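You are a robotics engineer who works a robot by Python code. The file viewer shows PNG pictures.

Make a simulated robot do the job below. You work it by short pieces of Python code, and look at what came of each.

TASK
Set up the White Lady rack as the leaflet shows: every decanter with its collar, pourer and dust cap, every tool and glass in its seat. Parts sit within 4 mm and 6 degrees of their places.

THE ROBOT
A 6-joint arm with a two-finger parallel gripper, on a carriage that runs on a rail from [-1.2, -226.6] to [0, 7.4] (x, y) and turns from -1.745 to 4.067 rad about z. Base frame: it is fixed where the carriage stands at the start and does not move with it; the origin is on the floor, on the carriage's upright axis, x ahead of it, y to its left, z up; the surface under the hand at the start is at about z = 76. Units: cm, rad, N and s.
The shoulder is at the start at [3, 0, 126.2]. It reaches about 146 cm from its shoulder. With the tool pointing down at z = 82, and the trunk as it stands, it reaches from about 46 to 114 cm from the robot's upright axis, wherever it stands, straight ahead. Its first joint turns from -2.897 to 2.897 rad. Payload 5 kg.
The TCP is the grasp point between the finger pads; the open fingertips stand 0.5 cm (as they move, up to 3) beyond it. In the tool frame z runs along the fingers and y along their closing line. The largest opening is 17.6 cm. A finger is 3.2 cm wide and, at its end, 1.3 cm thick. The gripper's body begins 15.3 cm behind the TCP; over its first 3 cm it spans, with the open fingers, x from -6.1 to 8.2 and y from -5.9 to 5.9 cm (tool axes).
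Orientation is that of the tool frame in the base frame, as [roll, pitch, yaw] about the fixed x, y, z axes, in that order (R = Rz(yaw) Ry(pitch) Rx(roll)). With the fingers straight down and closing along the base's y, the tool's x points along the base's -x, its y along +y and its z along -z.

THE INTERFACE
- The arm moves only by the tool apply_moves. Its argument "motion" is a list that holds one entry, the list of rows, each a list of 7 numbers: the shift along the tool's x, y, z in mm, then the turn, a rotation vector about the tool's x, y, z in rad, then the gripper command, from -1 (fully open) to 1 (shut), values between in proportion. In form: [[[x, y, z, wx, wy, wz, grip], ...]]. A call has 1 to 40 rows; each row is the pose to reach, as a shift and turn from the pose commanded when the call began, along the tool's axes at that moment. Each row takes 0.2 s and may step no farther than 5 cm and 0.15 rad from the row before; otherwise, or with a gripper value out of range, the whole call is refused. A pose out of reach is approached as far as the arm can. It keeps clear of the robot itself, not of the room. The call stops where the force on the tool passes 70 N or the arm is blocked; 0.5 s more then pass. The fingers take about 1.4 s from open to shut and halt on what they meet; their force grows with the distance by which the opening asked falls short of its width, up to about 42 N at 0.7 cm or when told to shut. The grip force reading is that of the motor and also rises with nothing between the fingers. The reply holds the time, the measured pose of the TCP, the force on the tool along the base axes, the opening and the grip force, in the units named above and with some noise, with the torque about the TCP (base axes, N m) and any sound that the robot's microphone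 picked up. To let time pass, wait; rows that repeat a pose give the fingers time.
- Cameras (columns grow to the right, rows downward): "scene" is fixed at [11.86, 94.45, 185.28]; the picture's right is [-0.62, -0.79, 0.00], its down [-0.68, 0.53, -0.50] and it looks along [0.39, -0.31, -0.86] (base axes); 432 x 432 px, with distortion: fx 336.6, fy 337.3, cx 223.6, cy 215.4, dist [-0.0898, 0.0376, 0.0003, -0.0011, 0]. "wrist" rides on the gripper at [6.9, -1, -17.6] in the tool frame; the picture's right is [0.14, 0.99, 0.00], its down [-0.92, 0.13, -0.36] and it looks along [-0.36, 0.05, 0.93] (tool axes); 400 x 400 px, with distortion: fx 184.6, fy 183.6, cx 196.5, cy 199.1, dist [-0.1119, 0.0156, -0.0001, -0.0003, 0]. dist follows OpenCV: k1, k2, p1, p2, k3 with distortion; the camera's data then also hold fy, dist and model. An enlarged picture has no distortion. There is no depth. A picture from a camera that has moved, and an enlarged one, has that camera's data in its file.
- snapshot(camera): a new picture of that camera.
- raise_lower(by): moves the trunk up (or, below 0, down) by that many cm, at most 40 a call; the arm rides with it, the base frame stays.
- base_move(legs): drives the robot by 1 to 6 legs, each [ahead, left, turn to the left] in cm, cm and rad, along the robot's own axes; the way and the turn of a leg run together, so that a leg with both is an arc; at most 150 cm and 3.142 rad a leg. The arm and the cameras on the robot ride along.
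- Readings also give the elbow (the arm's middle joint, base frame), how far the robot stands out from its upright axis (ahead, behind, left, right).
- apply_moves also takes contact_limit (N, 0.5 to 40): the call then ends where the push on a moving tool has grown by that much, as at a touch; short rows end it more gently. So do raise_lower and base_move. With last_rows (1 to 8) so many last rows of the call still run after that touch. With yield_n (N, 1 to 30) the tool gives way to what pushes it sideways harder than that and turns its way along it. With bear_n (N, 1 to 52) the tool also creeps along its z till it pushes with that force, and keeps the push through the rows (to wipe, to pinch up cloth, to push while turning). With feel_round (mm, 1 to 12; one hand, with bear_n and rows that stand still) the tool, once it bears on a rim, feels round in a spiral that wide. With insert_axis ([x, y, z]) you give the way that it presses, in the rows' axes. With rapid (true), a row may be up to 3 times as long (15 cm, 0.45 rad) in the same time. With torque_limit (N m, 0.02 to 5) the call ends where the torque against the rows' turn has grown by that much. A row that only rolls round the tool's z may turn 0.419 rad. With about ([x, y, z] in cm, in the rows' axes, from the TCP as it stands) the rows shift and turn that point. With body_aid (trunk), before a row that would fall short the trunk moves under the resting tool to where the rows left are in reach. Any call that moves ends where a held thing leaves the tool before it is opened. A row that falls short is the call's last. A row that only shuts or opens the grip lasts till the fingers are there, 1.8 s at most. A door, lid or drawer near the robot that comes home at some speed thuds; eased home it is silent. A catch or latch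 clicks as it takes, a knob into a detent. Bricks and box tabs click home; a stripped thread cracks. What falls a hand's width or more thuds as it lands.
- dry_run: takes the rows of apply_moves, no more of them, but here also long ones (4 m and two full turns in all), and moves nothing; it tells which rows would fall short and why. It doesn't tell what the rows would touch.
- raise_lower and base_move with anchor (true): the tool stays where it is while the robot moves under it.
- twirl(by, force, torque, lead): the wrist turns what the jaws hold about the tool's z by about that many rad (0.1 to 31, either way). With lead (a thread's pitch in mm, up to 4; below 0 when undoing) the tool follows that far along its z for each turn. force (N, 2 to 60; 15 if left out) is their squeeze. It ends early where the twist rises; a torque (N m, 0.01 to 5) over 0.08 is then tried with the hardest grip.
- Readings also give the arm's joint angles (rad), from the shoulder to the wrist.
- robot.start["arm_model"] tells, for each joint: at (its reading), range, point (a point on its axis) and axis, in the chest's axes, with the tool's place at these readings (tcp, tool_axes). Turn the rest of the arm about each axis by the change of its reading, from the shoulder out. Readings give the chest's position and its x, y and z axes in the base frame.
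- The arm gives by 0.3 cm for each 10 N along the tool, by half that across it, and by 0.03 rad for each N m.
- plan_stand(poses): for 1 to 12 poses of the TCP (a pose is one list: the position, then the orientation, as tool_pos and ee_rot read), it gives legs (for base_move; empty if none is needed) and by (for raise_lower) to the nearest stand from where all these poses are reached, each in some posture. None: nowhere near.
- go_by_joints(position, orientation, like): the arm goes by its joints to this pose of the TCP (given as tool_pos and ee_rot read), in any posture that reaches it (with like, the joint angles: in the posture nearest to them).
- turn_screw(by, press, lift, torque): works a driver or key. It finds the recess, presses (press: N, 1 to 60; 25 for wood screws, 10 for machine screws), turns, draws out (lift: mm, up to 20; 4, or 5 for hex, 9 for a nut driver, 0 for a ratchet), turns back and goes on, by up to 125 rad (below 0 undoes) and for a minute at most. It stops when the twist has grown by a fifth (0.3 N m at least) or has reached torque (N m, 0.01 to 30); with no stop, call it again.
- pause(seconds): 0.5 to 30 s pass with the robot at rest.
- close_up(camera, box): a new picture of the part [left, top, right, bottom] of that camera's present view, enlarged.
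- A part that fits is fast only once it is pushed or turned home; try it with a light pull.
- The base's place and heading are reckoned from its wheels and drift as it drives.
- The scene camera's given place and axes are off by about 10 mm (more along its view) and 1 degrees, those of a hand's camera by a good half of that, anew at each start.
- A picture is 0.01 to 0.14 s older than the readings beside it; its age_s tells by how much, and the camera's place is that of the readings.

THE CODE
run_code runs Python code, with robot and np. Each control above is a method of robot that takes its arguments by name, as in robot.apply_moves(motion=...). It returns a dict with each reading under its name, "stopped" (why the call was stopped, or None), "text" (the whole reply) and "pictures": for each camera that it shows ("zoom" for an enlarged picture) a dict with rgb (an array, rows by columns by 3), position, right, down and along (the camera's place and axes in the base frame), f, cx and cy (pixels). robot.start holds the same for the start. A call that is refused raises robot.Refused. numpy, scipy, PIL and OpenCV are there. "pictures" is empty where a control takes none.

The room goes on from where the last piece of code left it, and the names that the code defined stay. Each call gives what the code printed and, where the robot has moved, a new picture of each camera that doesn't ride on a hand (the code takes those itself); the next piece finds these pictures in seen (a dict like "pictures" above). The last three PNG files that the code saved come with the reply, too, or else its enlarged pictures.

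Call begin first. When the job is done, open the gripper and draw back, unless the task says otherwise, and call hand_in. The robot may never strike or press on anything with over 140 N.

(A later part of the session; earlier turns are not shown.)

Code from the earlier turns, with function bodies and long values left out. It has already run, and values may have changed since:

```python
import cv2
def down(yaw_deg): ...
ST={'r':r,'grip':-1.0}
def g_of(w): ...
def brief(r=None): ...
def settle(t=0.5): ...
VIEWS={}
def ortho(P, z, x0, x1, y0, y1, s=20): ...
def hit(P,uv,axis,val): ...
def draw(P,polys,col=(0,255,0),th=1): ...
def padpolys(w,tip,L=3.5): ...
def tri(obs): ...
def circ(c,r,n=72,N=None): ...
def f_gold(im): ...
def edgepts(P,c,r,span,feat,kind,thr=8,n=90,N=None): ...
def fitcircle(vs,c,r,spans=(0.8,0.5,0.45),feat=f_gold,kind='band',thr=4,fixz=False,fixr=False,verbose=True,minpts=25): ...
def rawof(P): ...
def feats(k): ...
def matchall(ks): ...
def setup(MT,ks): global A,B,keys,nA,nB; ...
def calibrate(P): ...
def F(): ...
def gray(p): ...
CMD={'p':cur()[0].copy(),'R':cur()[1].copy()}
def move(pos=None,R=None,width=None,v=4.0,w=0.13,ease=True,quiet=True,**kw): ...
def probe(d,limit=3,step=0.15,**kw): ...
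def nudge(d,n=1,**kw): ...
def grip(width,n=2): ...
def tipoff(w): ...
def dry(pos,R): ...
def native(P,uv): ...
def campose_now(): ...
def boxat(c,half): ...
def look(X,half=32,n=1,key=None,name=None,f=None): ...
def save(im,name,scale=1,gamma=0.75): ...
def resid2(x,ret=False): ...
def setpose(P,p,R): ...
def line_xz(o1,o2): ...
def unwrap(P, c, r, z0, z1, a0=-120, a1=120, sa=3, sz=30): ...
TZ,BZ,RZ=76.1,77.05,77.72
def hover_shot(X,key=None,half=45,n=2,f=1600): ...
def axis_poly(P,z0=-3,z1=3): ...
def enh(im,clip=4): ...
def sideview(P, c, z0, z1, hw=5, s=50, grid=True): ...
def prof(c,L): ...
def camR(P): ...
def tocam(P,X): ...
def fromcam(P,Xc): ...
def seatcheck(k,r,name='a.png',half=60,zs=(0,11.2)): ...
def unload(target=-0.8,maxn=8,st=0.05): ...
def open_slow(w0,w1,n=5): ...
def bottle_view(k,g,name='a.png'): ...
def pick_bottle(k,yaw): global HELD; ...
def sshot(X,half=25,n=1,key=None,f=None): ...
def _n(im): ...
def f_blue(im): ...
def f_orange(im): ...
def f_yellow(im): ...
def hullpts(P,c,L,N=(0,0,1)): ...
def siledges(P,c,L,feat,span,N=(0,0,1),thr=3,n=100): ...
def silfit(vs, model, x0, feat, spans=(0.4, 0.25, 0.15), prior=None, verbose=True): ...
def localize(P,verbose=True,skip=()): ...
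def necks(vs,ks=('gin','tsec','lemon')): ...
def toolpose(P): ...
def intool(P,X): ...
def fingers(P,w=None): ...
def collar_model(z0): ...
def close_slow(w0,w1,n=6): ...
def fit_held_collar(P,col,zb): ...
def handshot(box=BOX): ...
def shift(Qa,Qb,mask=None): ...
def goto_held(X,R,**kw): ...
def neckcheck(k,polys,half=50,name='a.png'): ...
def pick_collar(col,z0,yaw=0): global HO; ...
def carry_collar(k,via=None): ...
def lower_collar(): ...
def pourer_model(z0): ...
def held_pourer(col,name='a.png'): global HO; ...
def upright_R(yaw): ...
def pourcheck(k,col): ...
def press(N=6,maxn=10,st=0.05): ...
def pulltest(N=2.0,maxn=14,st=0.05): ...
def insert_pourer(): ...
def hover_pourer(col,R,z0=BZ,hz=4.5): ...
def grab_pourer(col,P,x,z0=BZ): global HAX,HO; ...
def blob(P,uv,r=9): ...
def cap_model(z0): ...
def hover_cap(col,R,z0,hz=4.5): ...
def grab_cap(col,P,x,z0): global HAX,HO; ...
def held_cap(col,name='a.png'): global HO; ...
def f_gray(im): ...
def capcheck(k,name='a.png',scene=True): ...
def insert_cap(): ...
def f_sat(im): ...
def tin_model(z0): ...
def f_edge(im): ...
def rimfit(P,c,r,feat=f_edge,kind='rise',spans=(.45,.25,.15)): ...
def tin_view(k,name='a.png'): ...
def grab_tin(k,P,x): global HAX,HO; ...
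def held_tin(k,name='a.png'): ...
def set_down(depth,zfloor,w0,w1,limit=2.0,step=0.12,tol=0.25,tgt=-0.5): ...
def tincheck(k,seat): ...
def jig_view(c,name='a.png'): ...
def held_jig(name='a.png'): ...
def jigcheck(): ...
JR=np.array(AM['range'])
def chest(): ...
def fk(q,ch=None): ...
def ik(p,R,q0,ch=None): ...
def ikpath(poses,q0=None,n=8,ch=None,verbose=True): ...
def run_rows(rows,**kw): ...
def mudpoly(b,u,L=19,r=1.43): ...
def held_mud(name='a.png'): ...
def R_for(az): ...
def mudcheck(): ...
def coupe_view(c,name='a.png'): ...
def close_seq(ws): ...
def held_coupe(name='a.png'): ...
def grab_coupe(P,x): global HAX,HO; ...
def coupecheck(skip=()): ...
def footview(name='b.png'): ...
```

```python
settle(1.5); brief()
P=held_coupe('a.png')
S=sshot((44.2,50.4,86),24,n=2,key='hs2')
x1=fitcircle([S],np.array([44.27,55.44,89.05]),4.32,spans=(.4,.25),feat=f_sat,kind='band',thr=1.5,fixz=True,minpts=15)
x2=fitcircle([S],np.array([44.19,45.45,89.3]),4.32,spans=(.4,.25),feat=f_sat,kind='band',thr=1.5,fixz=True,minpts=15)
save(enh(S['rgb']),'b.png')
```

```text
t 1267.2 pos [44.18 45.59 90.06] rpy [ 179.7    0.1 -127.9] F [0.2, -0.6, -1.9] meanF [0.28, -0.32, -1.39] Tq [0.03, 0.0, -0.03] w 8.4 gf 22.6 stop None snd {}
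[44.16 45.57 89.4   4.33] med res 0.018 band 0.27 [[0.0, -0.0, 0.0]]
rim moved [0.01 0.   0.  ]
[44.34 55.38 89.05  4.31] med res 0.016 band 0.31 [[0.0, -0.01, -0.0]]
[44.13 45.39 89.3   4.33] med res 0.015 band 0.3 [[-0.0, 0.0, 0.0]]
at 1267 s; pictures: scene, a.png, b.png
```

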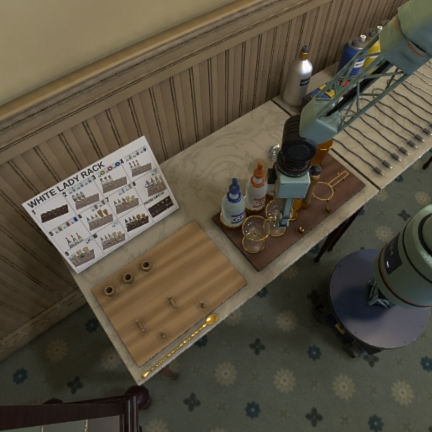

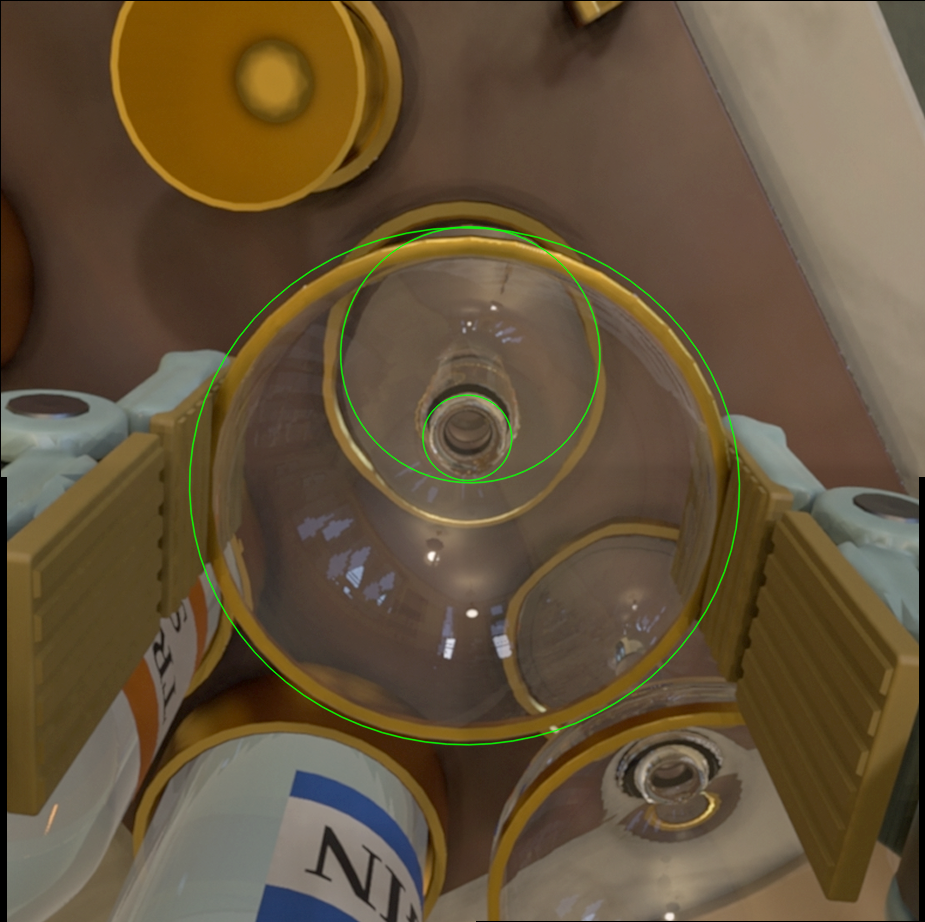

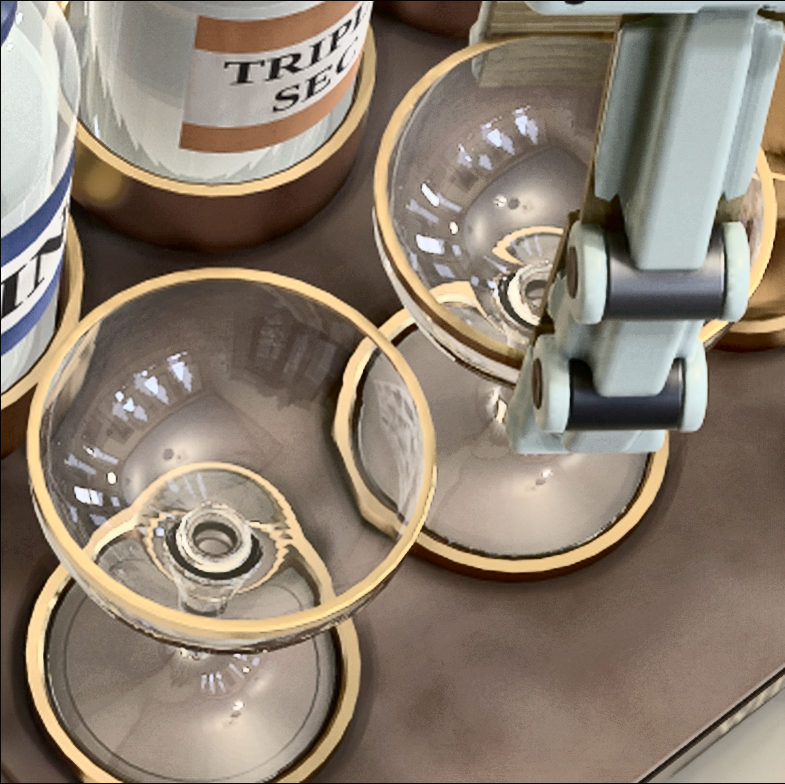

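```python
nudge((0.09,-0.03,0)); brief()
probe((0,0,-0.55),3.0,0.05); print(ST['stop']); brief(); footview()
```

```text
t 1268.3 pos [44.23 45.57 90.29] rpy [ 179.6    0.1 -127.9] F [-0.5, 0.4, -1.4] meanF [-0.15, -0.11, -1.49] Tq [-0.01, 0.03, -0.01] w 8.4 gf 22.5 stop None snd {}
None
t 1271.1 pos [44.18 45.67 89.72] rpy [ 179.8    0.1 -127.9] F [-0.1, 0.1, -1.7] meanF [-0.1, -0.21, -1.49] Tq [-0.02, -0.03, -0.01] w 8.4 gf 22.5 stop None snd {}
foot [44.19 45.63 77.7 ]
at 1271 s; pictures: scene, b.png
```

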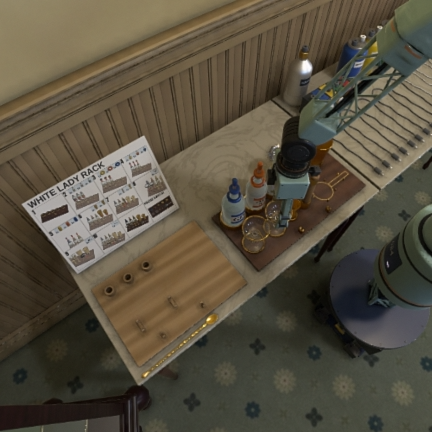

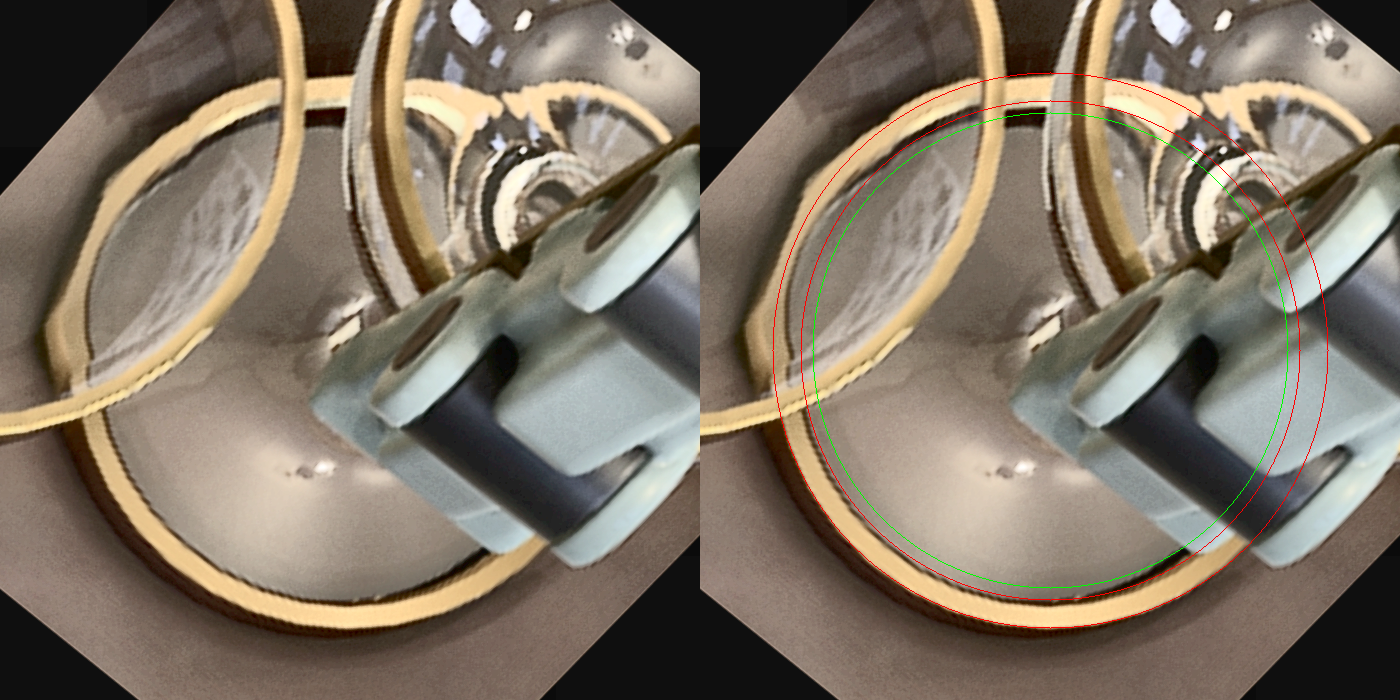

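```python
probe((0,-0.04,-0.4),2.0,0.04); print(ST['stop']); brief(); footview()
```

```text
stopped in row 6: the force on the tool changed by as much as was asked; the commanded pose now lies on the row's line, as far along as the tool got
t 1273.3 pos [44.05 45.46 89.75] rpy [ 179.8    0.1 -127.9] F [0.4, -1.2, 0.0] meanF [-0.62, -0.15, -0.35] Tq [-0.03, -0.04, 0.01] w 8.4 gf 22.6 stop None snd {}
foot [44.06 45.42 77.73]
at 1273 s; pictures: scene, b.png
```

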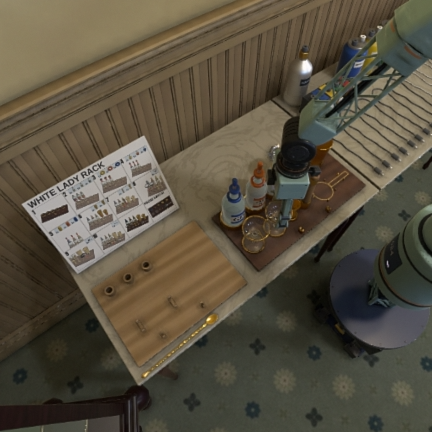

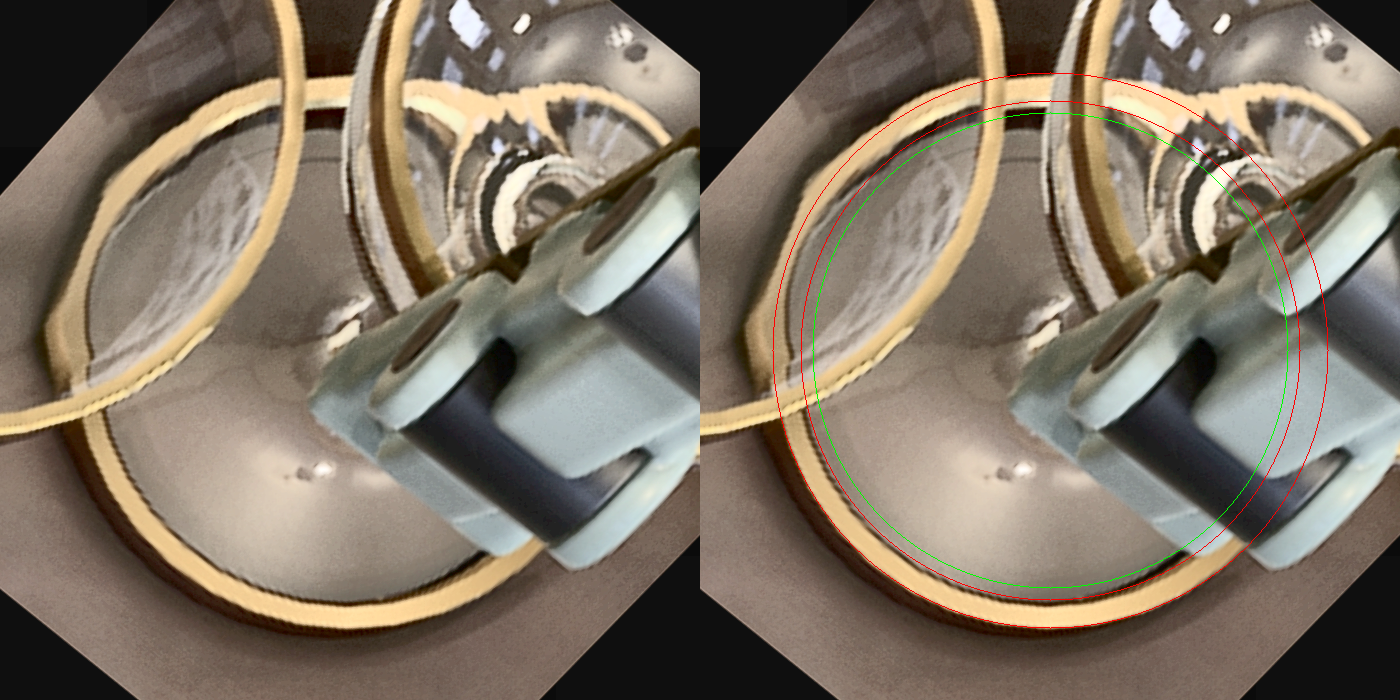

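```python
close_seq([8.4,8.8,9.2,9.6,10.0]); brief()
move(CMD['p']+[0,0,4.5],v=0.8,contact_limit=3); print(ST['stop']); brief(); assert not ST['stop']
move(CMD['p']+[-1,0,17],v=3); brief()
S=sshot((44.2,50.4,84),26,n=2,key='hs2')
x1=fitcircle([S],np.array([44.27,55.44,89.05]),4.32,spans=(.4,.25),feat=f_sat,kind='band',thr=1.5,fixz=True,minpts=15)
x2=fitcircle([S],np.array([44.19,45.45,89.05]),4.32,spans=(.4,.25),feat=f_sat,kind='band',thr=1.5,fixz=True,minpts=15)
save(enh(S['rgb']),'b.png')
P=look((44.2,48,82),half=70,n=2,f=1000,key='h'); save(P,'a.png')
```

```text
t 1275.3 pos [44.05 45.46 89.75] rpy [ 179.8    0.1 -127.9] F [0.4, -0.2, 1.0] meanF [-0.46, -0.08, -0.55] Tq [-0.03, -0.02, 0.02] w 10.03 gf 0.0 stop None snd {}
None
t 1278.3 pos [44.1  45.45 94.1 ] rpy [ 179.8    0.1 -127.9] F [-1.1, 0.4, 0.2] meanF [0.13, -0.11, 0.37] Tq [0.01, -0.01, -0.01] w 10.03 gf 0.1 stop None snd {}
t 1281.1 pos [ 43.26  45.43 111.13] rpy [ 179.8    0.1 -127.9] F [0.5, 0.6, 0.3] meanF [0.03, 0.23, 0.34] Tq [0.01, 0.01, 0.01] w 10.03 gf 0.0 stop None snd {}
[44.34 55.38 89.05  4.32] med res 0.017 band 0.32 [[0.0, -0.0, -0.0]]
[44.11 45.53 89.05  4.3 ] med res 0.02 band 0.33 [[-0.01, -0.0, 0.01]]
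at 1281 s; pictures: scene, b.png, a.png
```

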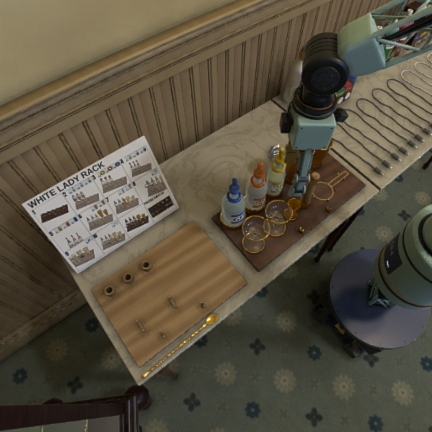

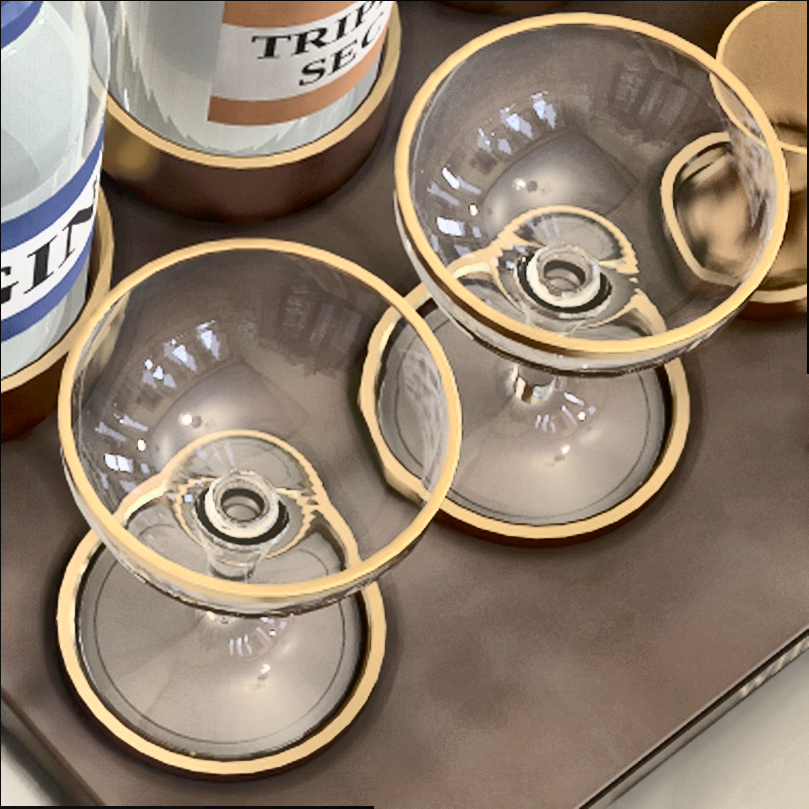

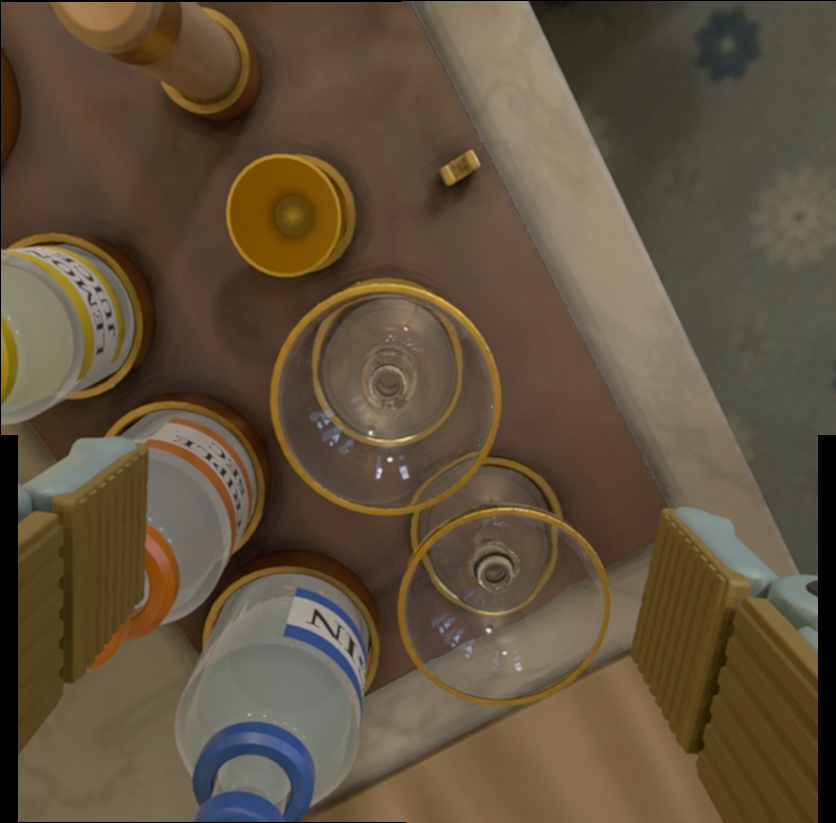

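```python
print([ (k,VIEWS[k]['rgb'].shape) for k in VIEWS])
La=VIEWS['La']['rgb'][::-1,::-1]
save(np.ascontiguousarray(La),'c.png',1.4)
ikpath([((70,17,112),down(0)),((70,14,100),down(0)),((70,14,100),down(90)),((70,12,79),down(90)),((70,12,110),down(90)),((44,13,110),down(90)),((44,13,81),down(90))])
ikpath([((70,17,112),down(0)),((70,14,100),down(-90)),((70,12,79),down(-90)),((70,12,110),down(-90)),((44,13,110),down(-90)),((44,13,81),down(-90))])
ikpath([((70,17,112),down(0)),((70,19,79),down(0)),((70,19,110),down(0)),((44,20.5,110),down(0)),((44,20.5,81),down(0))])
```

```text
[('c0', (1368, 1401, 3)), ('c1', (1240, 1300, 3)), ('c2', (1240, 1300, 3)), ('c3', (1240, 1300, 3)), ('c4', (1240, 1300, 3)), ('c5', (1240, 1300, 3)), ('c6', (1240, 1300, 3)), ('g9', (857, 869, 3)), ('gs9', (431, 432, 3)), ('g4.5', (857, 869, 3)), ('gs4.5', (431, 432, 3)), ('g2.4', (857, 869, 3)), ('gs2.4', (431, 432, 3)), ('g0', (857, 869, 3)), ('gs0', (431, 432, 3)), ('d0', (1240, 1300, 3)), ('d1', (1240, 1300, 3)), ('d2', (1240, 1300, 3)), ('L0', (1269, 1715, 3)), ('La', (915, 911, 3)), ('Lb', (875, 874, 3)), ('Lc', (1167, 1110, 3)), ('L2a', (857, 849, 3)), ('L2b', (1067, 1009, 3)), ('L2c', (1129, 1094, 3)), ('b0', (1352, 1372, 3)), ('b1', (1352, 1372, 3)), ('b2', (1352, 1372, 3)), ('s0', (1538, 1669, 3)), ('sall', (1215, 1216, 3)), ('w0', (825, 863, 3)), ('h', (823, 836, 3)), ('h0', (831, 829, 3)), ('h1', (831, 829, 3)), ('r0', (1116, 1183, 3)), ('r1', (1204, 1209, 3)), ('s1', (826, 825, 3)), ('p0', (1046, 1051, 3)), ('hs', (432, 431, 3)), ('r2', (1324, 1329, 3)), ('r3', (1324, 1329, 3)), ('t0', (1204, 1209, 3)), ('m0', (1066, 1084, 3)), ('m1', (1066, 1067, 3)), ('mh', (1129, 1135, 3)), ('hz', (710, 710, 3)), ('sc', (1264, 1259, 3)), ('hs2', (809, 809, 3))]
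[ 70.  17. 112.] q [ 0.58  0.34  1.78 -0.    1.02  0.12] margin 0.51 err 0.00 jump 0.09 elbow [ 28.  12. 166.] wrist [ 70.  17. 145.]
[ 70.  14. 100.] q [ 0.63  0.43  1.92 -0.    0.79  0.07] margin 0.65 err 0.00 jump 0.03 elbow [ 34.  11. 163.] wrist [ 70.  14. 133.]
[ 70.  14. 100.] q [ 0.63  0.43  1.92 -0.    0.79 -1.5 ] margin 0.65 err 0.00 jump 0.20 elbow [ 34.  11. 163.] wrist [ 70.  14. 133.]
[70. 12. 79.] q [ 0.66  0.69  2.04  0.    0.41 -1.53] margin 0.53 err 0.00 jump 0.05 elbow [ 47.  11. 154.] wrist [ 70.  12. 112.]
[ 70.  12. 110.] q [ 0.66  0.35  1.82 -0.    0.98 -1.53] margin 0.54 err 0.00 jump 0.07 elbow [ 29.  10. 166.] wrist [ 70.  12. 143.]
[ 44.  13. 110.] q [ 0.61 -0.01  2.31 -0.    0.84 -1.48] margin 0.26 err 0.00 jump 0.07 elbow [  6.   9. 171.] wrist [ 44.  13. 143.]
[44. 13. 81.] q [ 0.61  0.5   2.59  0.    0.05 -1.48] margin -0.03 err 0.00 jump 0.10 elbow [ 37.  12. 161.] wrist [ 44.  13. 114.]
[ 70.  17. 112.] q [ 0.58  0.34  1.78 -0.    1.02  0.12] margin 0.51 err 0.00 jump 0.09 elbow [ 28.  12. 166.] wrist [ 70.  17. 145.]
[ 70.  14. 100.] q [ 0.63  0.43  1.92 -0.    0.79  1.64] margin 0.65 err 0.00 jump 0.19 elbow [ 34.  11. 163.] wrist [ 70.  14. 133.]
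[70. 12. 79.] q [0.66 0.69 2.04 0.   0.41 1.61] margin 0.53 err 0.00 jump 0.05 elbow [ 47.  11. 154.] wrist [ 70.  12. 112.]
[ 70.  12. 110.] q [ 0.66  0.35  1.82 -0.    0.98  1.61] margin 0.54 err 0.00 jump 0.07 elbow [ 29.  10. 166.] wrist [ 70.  12. 143.]
[ 44.  13. 110.] q [ 0.61 -0.01  2.31 -0.    0.84  1.67] margin 0.26 err 0.00 jump 0.07 elbow [  6.   9. 171.] wrist [ 44.  13. 143.]
[44. 13. 81.] q [0.61 0.5  2.59 0.   0.05 1.66] margin -0.03 err 0.00 jump 0.10 elbow [ 37.  12. 161.] wrist [ 44.  13. 114.]
[ 70.  17. 112.] q [ 0.58  0.34  1.78 -0.    1.02  0.12] margin 0.51 err 0.00 jump 0.09 elbow [ 28.  12. 166.] wrist [ 70.  17. 145.]
[70. 19. 79.] q [0.56 0.69 2.02 0.   0.42 0.15] margin 0.54 err 0.00 jump 0.08 elbow [ 47.  16. 153.] wrist [ 70.  19. 112.]
[ 70.  19. 110.] q [ 0.56  0.35  1.8  -0.    0.98  0.15] margin 0.55 err 0.00 jump 0.07 elbow [ 29.  13. 166.] wrist [ 70.  19. 143.]
[ 44.   20.5 110. ] q [ 0.43  0.01  2.29 -0.    0.85  0.27] margin 0.28 err 0.00 jump 0.07 elbow [  7.  10. 171.] wrist [ 44.  20. 143.]
[44.  20.5 81. ] q [0.43 0.51 2.56 0.   0.07 0.27] margin 0.00 err 0.00 jump 0.10 elbow [ 36.  18. 161.] wrist [ 44.  20. 114.]
at 1281 s; pictures: c.png
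```

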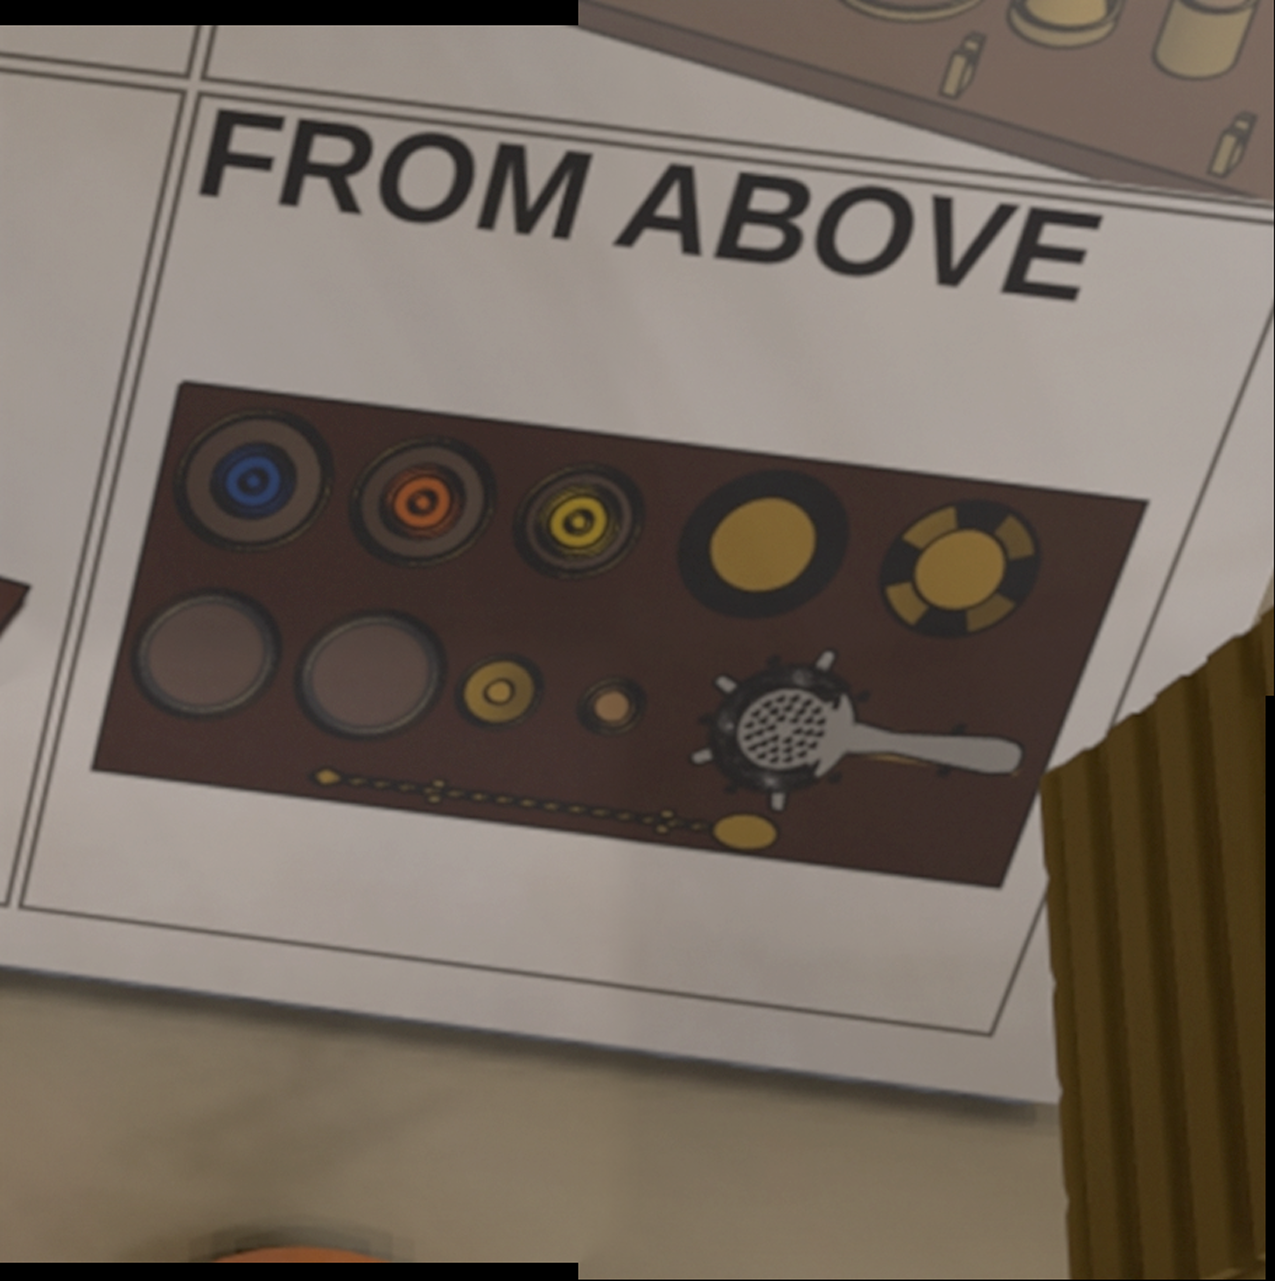

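```python
move((47,22,112),down(0),width=12,v=3.5); brief()
P=look((44,16,RZ),half=62,n=2,f=1150,key='q0'); localize(P,skip=('gin','tsec','lemon','tinL','tinS','jig','mud','cp1','cp2')); save(P,'a.png')
move((70,18,112),down(0),v=3.5)
move((73,15,97),down(0),v=3); brief()
P=look((69.5,14,TZ),half=80,n=3,f=1100,key='q1'); save(P,'b.png')
```

```text
t 1284.2 pos [ 46.89  21.96 111.88] rpy [ 179.8   -0.1 -179.9] F [0.9, -0.4, 0.5] meanF [0.5, 0.1, -0.12] Tq [0.01, 0.01, -0.03] w 12.02 gf 0.0 stop None snd {}
localize [-0.    0.02  0.02] [0.8  0.06 0.05] {'strn': 90}
t 1289.7 pos [73.09 14.99 97.14] rpy [ 179.8   -0.1 -179.8] F [0.1, 0.4, -0.7] meanF [0.03, 0.04, -0.25] Tq [-0.01, -0.02, -0.01] w 12.02 gf 0.1 stop None snd {}
at 1290 s; pictures: scene, a.png, b.png
```

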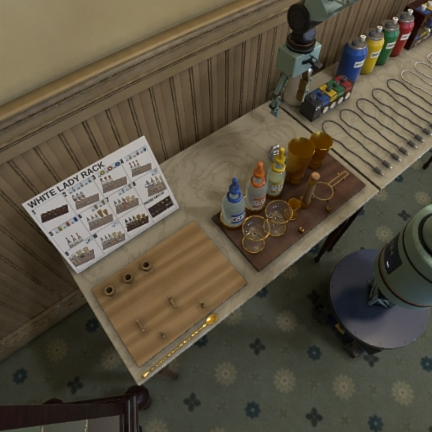

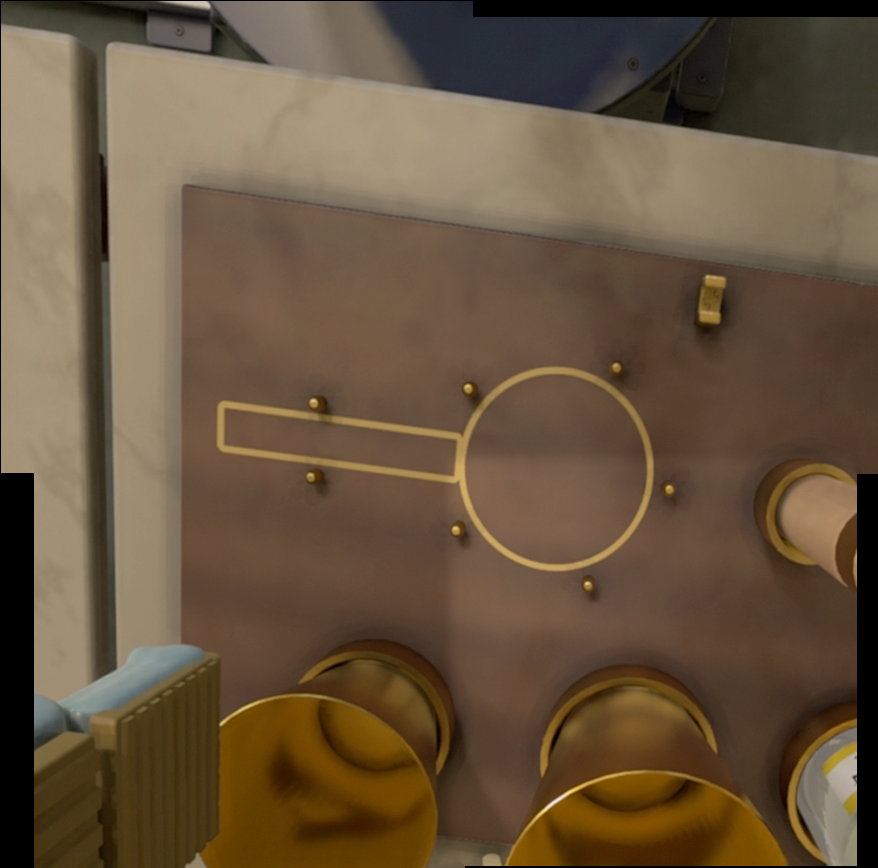

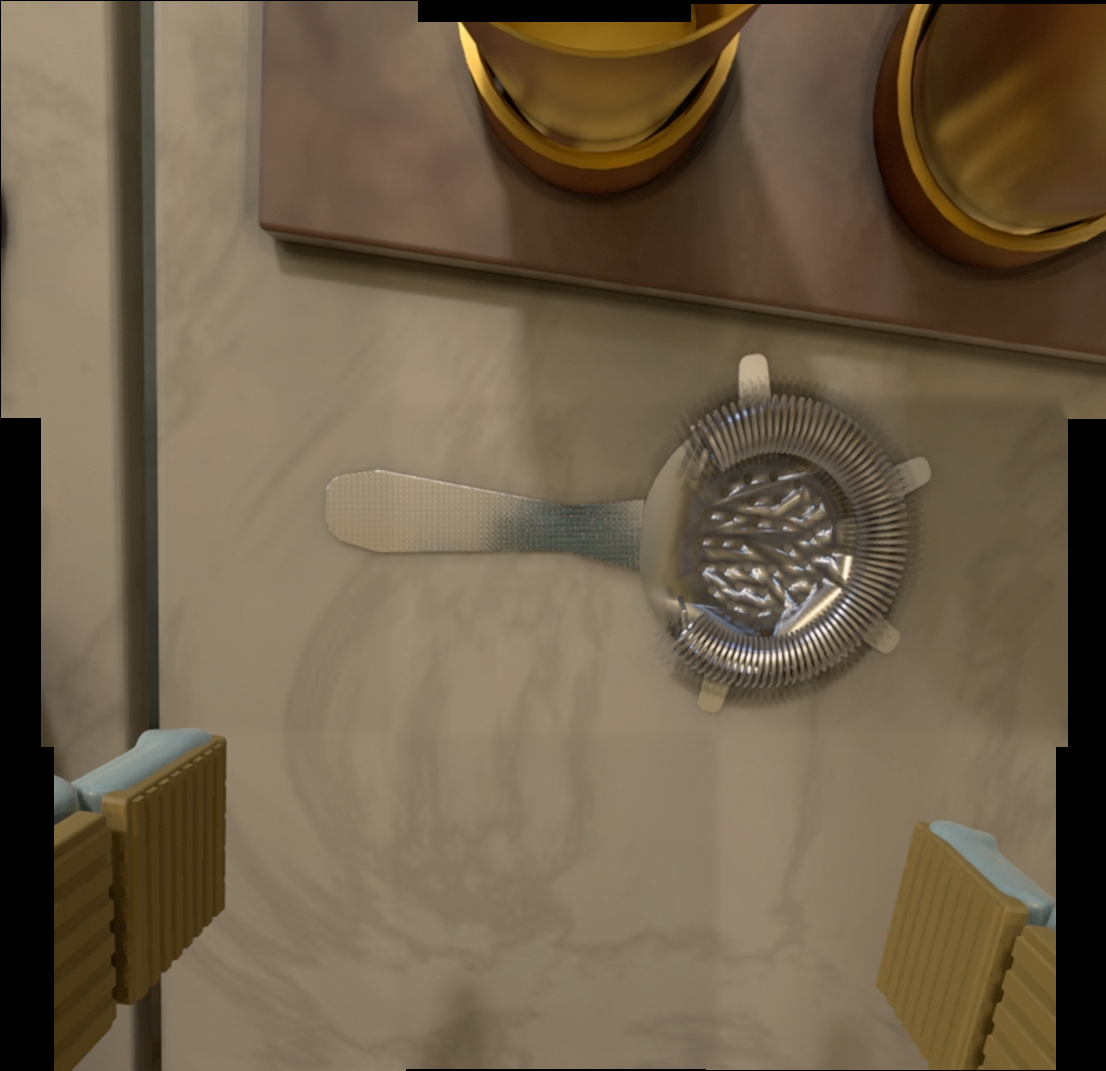

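```python
move((78,30,92),down(0),v=3); brief()
P=look((69.5,16,TZ),half=60,n=2,f=1200,key='q2'); save(P,'a.png')
move((82,19,90),down(0),v=3); brief()
P=look((69.5,16,TZ),half=75,n=3,f=1100,key='q3'); save(P,'b.png')
def orth(P,z,x0,x1,y0,y1,s,grid=1,e=True):
    o=ortho(P,z,x0,x1,y0,y1,s); o=o if isinstance(o,np.ndarray) else o['rgb']; o=np.ascontiguousarray(enh(o) if e else o)
    if grid:
        ov=o.copy()
        for x_ in np.arange(np.ceil(x0),x1+.01,grid):
            cv2.line(ov,(0,int(round((x1-x_)*s))),(o.shape[1],int(round((x1-x_)*s))),(0,255,255),1)
        for y_ in np.arange(np.ceil(y0),y1+.01,grid):
            cv2.line(ov,(int(round((y1-y_)*s)),0),(int(round((y1-y_)*s)),o.shape[0]),(0,255,255),1)
        o=cv2.addWeighted(o,.75,ov,.25,0)
        for x_ in np.arange(np.ceil(x0),x1+.01,grid): cv2.putText(o,'%g'%x_,(2,int((x1-x_)*s)-2),0,.4,(255,255,0))
        for y_ in np.arange(np.ceil(y0),y1+.01,grid): cv2.putText(o,'%g'%y_,(int((y1-y_)*s)+2,12),0,.4,(255,255,0))
    return o
save(np.vstack([orth(VIEWS['q1'],TZ+.1,63,76,3,26,50),orth(VIEWS['q0'],RZ,37,50,4,27,50)]),'c.png')
```

```text
t 1292.5 pos [78.1  29.85 92.19] rpy [180.   -0.1 180. ] F [-0.1, 1.2, -0.4] meanF [0.32, -0.24, 0.16] Tq [-0.04, 0.0, -0.01] w 12.02 gf 0.0 stop None snd {}
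t 1294.6 pos [82.06 18.95 89.85] rpy [-180.    0.  180.] F [0.5, 1.2, -1.2] meanF [-0.12, -0.23, -0.08] Tq [0.0, 0.02, 0.03] w 12.02 gf 0.0 stop None snd {}
at 1295 s; pictures: scene, a.png, b.png, c.png
```

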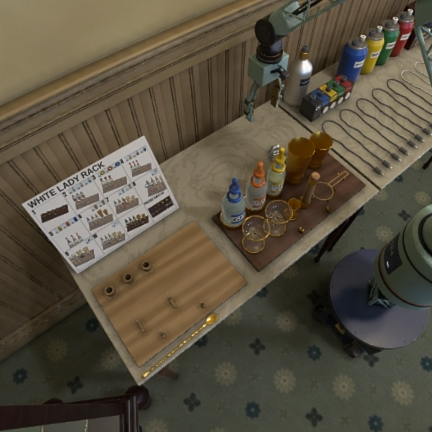

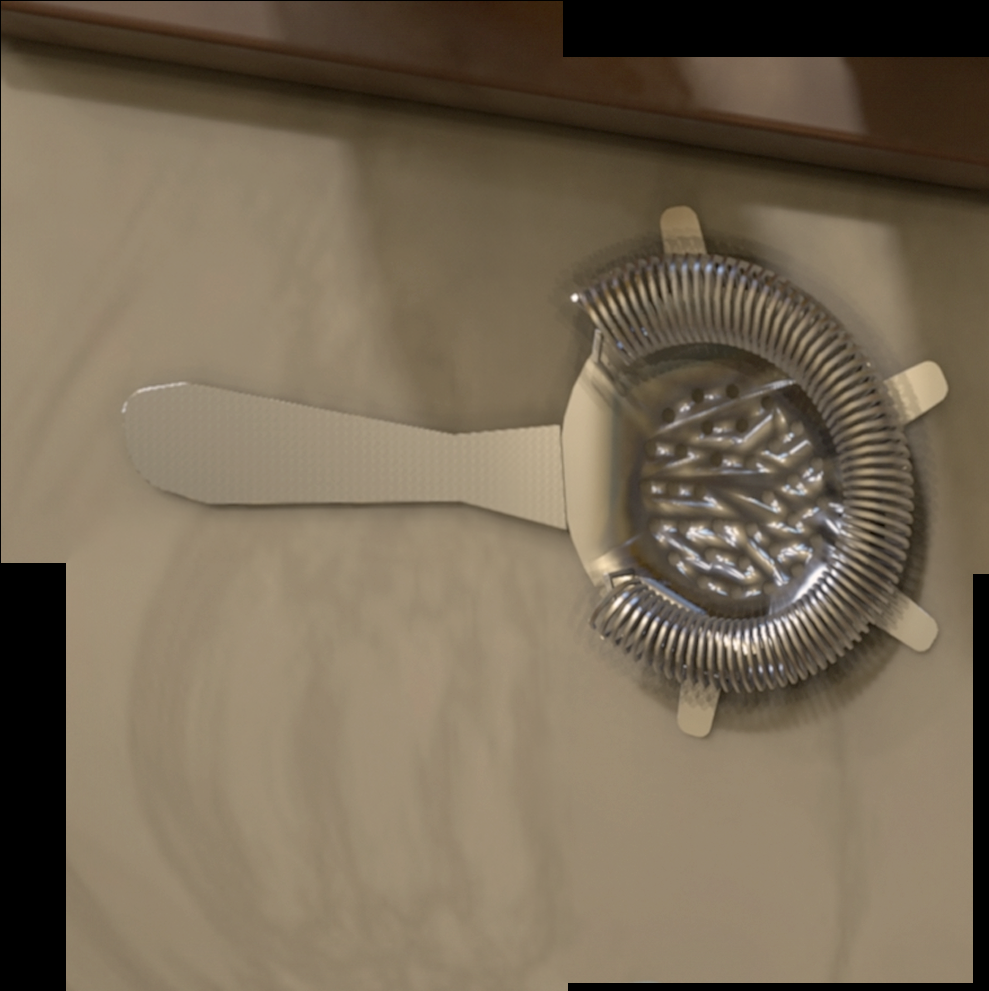

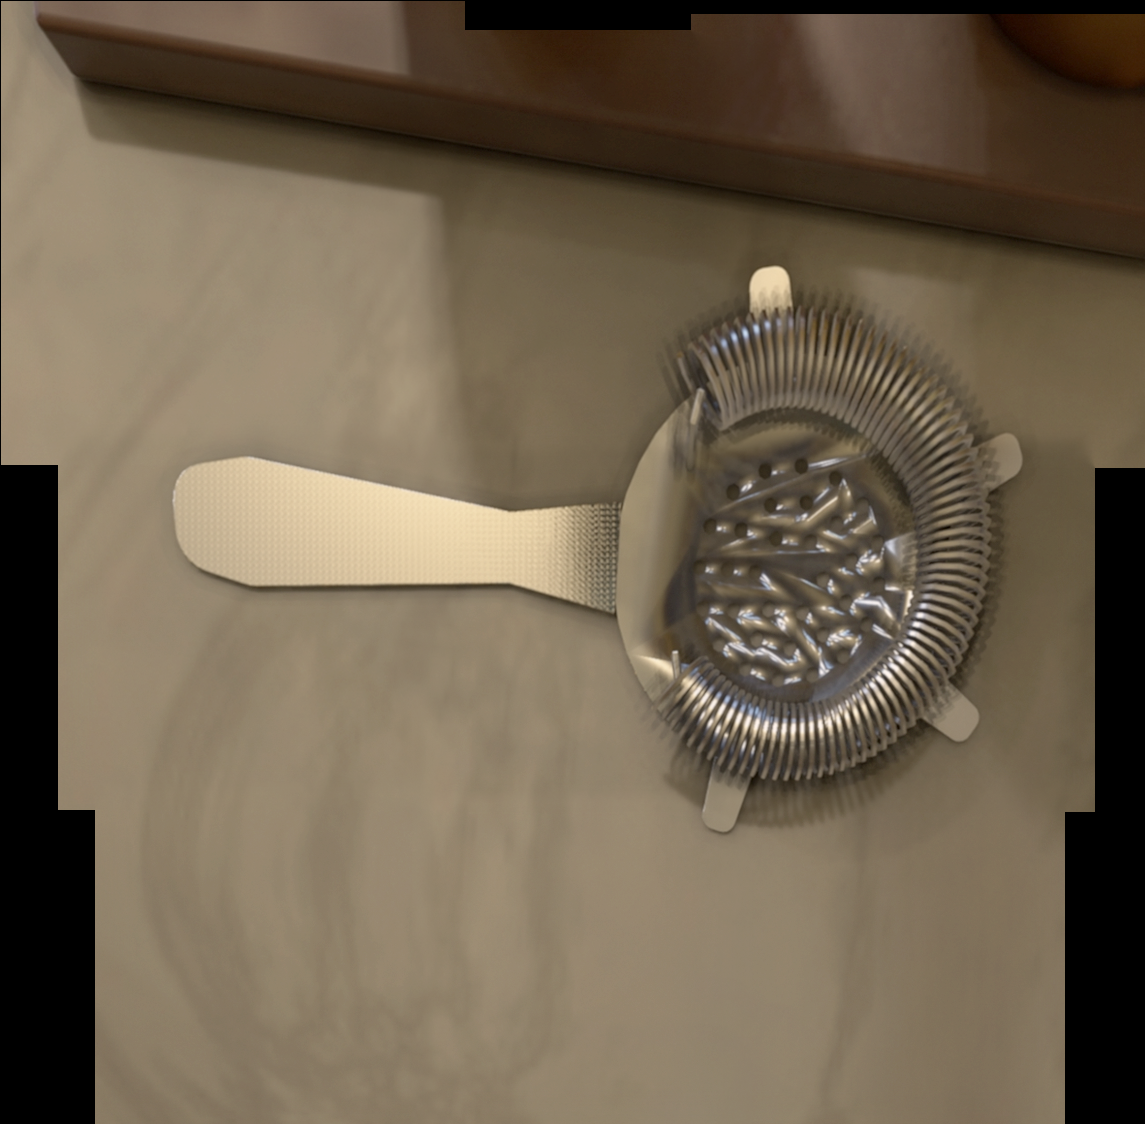

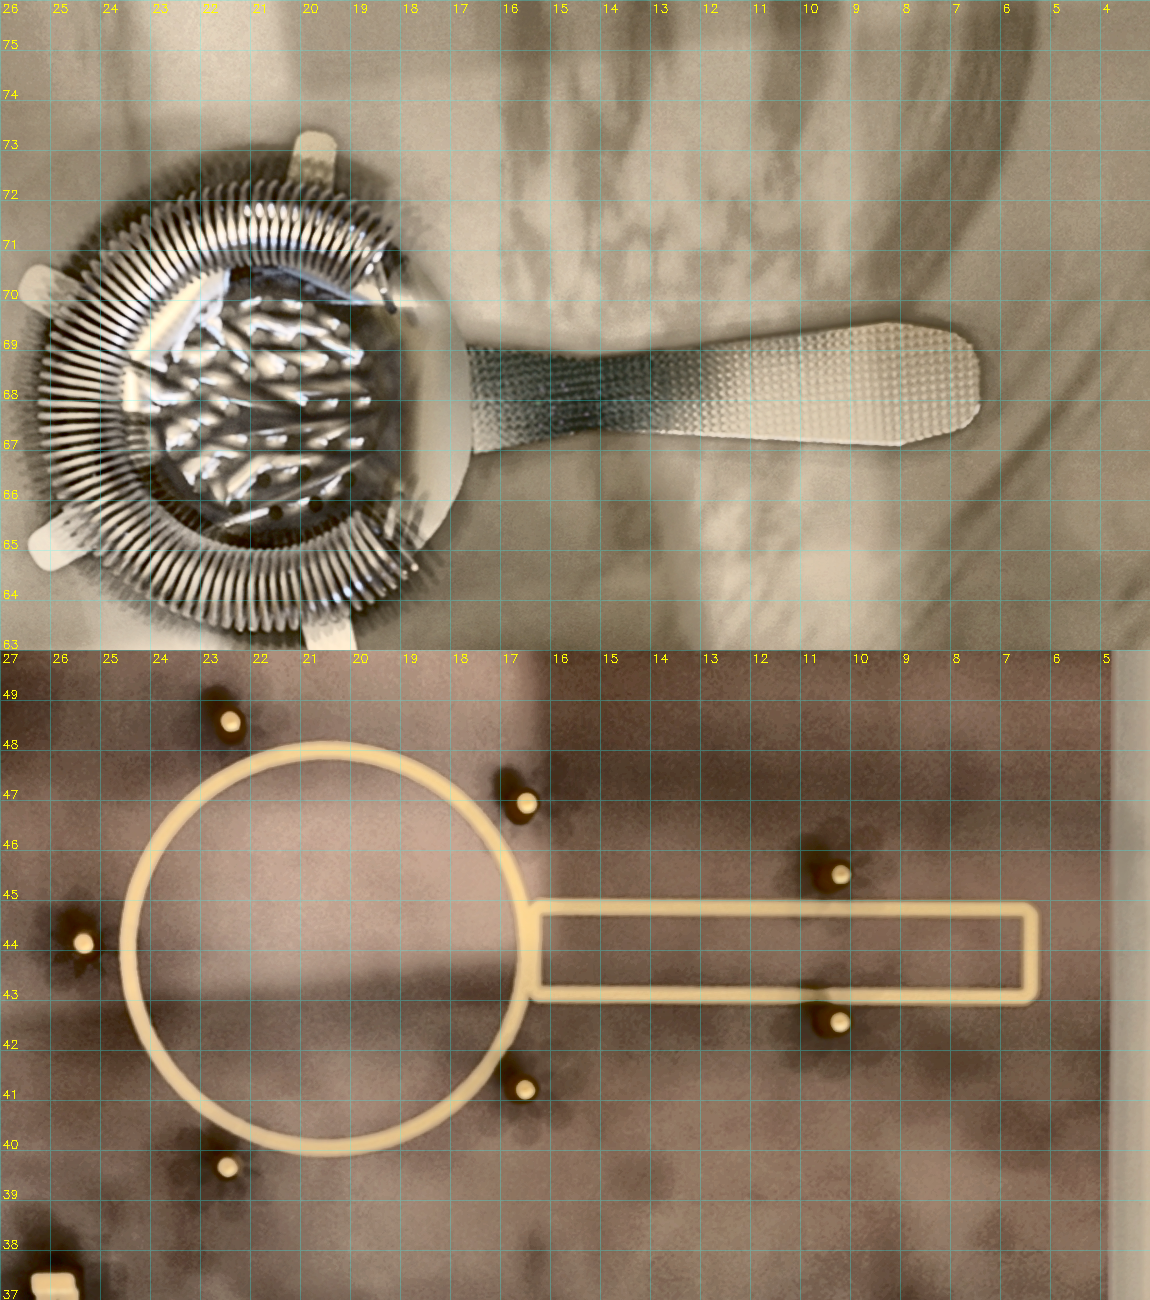

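```python
ch0=chest(); print(ch0); print(JR)
q1,q2,q3=VIEWS['q1'],VIEWS['q2'],VIEWS['q3']
for nm,a,b,c in [('earA',(753,354),(678,206),(768,266)),('earB',(929,466),(943,372),(1020,447)),('earC',(895,645),(932,644),(972,732)),('earD',(708,711),(693,737),(717,831)),('hw1',(379,470),(187,382),(248,456)),('hw2',(381,551),(211,504),(253,586)),('n1',(573,505),(455,434),(512,511)),('n2',(573,553),(460,501),(512,583))]:
    print(nm,tri([(q1,a),(q2,b),(q3,c)]))
```

```text
(array([ -0.01,   7.1 , 106.24]), array([[ 0.76, -0.65,  0.  ],
       [ 0.65,  0.76,  0.  ],
       [ 0.  ,  0.  ,  1.  ]]))
[[-2.86  2.86]
 [-1.47  2.06]
 [ 0.    0.  ]
 [ 0.03  2.57]
 [-2.86  2.86]
 [-2.01  2.01]
 [-3.    3.  ]]
earA (array([62.38, 19.3 , 76.07]), [0.053, 0.064, 0.091])
earB (array([64.82, 25.42, 76.12]), [0.065, 0.088, 0.102])
earC (array([70.48, 25.64, 76.03]), [0.075, 0.043, 0.1])
earD (array([73.42, 19.78, 76.15]), [0.074, 0.039, 0.107])
hw1 (array([67.14,  8.17, 76.3 ]), [0.086, 0.08, 0.163])
hw2 (array([69.59,  8.32, 76.23]), [0.048, 0.058, 0.095])
n1 (array([67.44, 14.28, 76.41]), [0.059, 0.054, 0.078])
n2 (array([68.87, 14.45, 76.7 ]), [0.063, 0.059, 0.088])
at 1295 s; pictures: none, as the robot has not moved
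```

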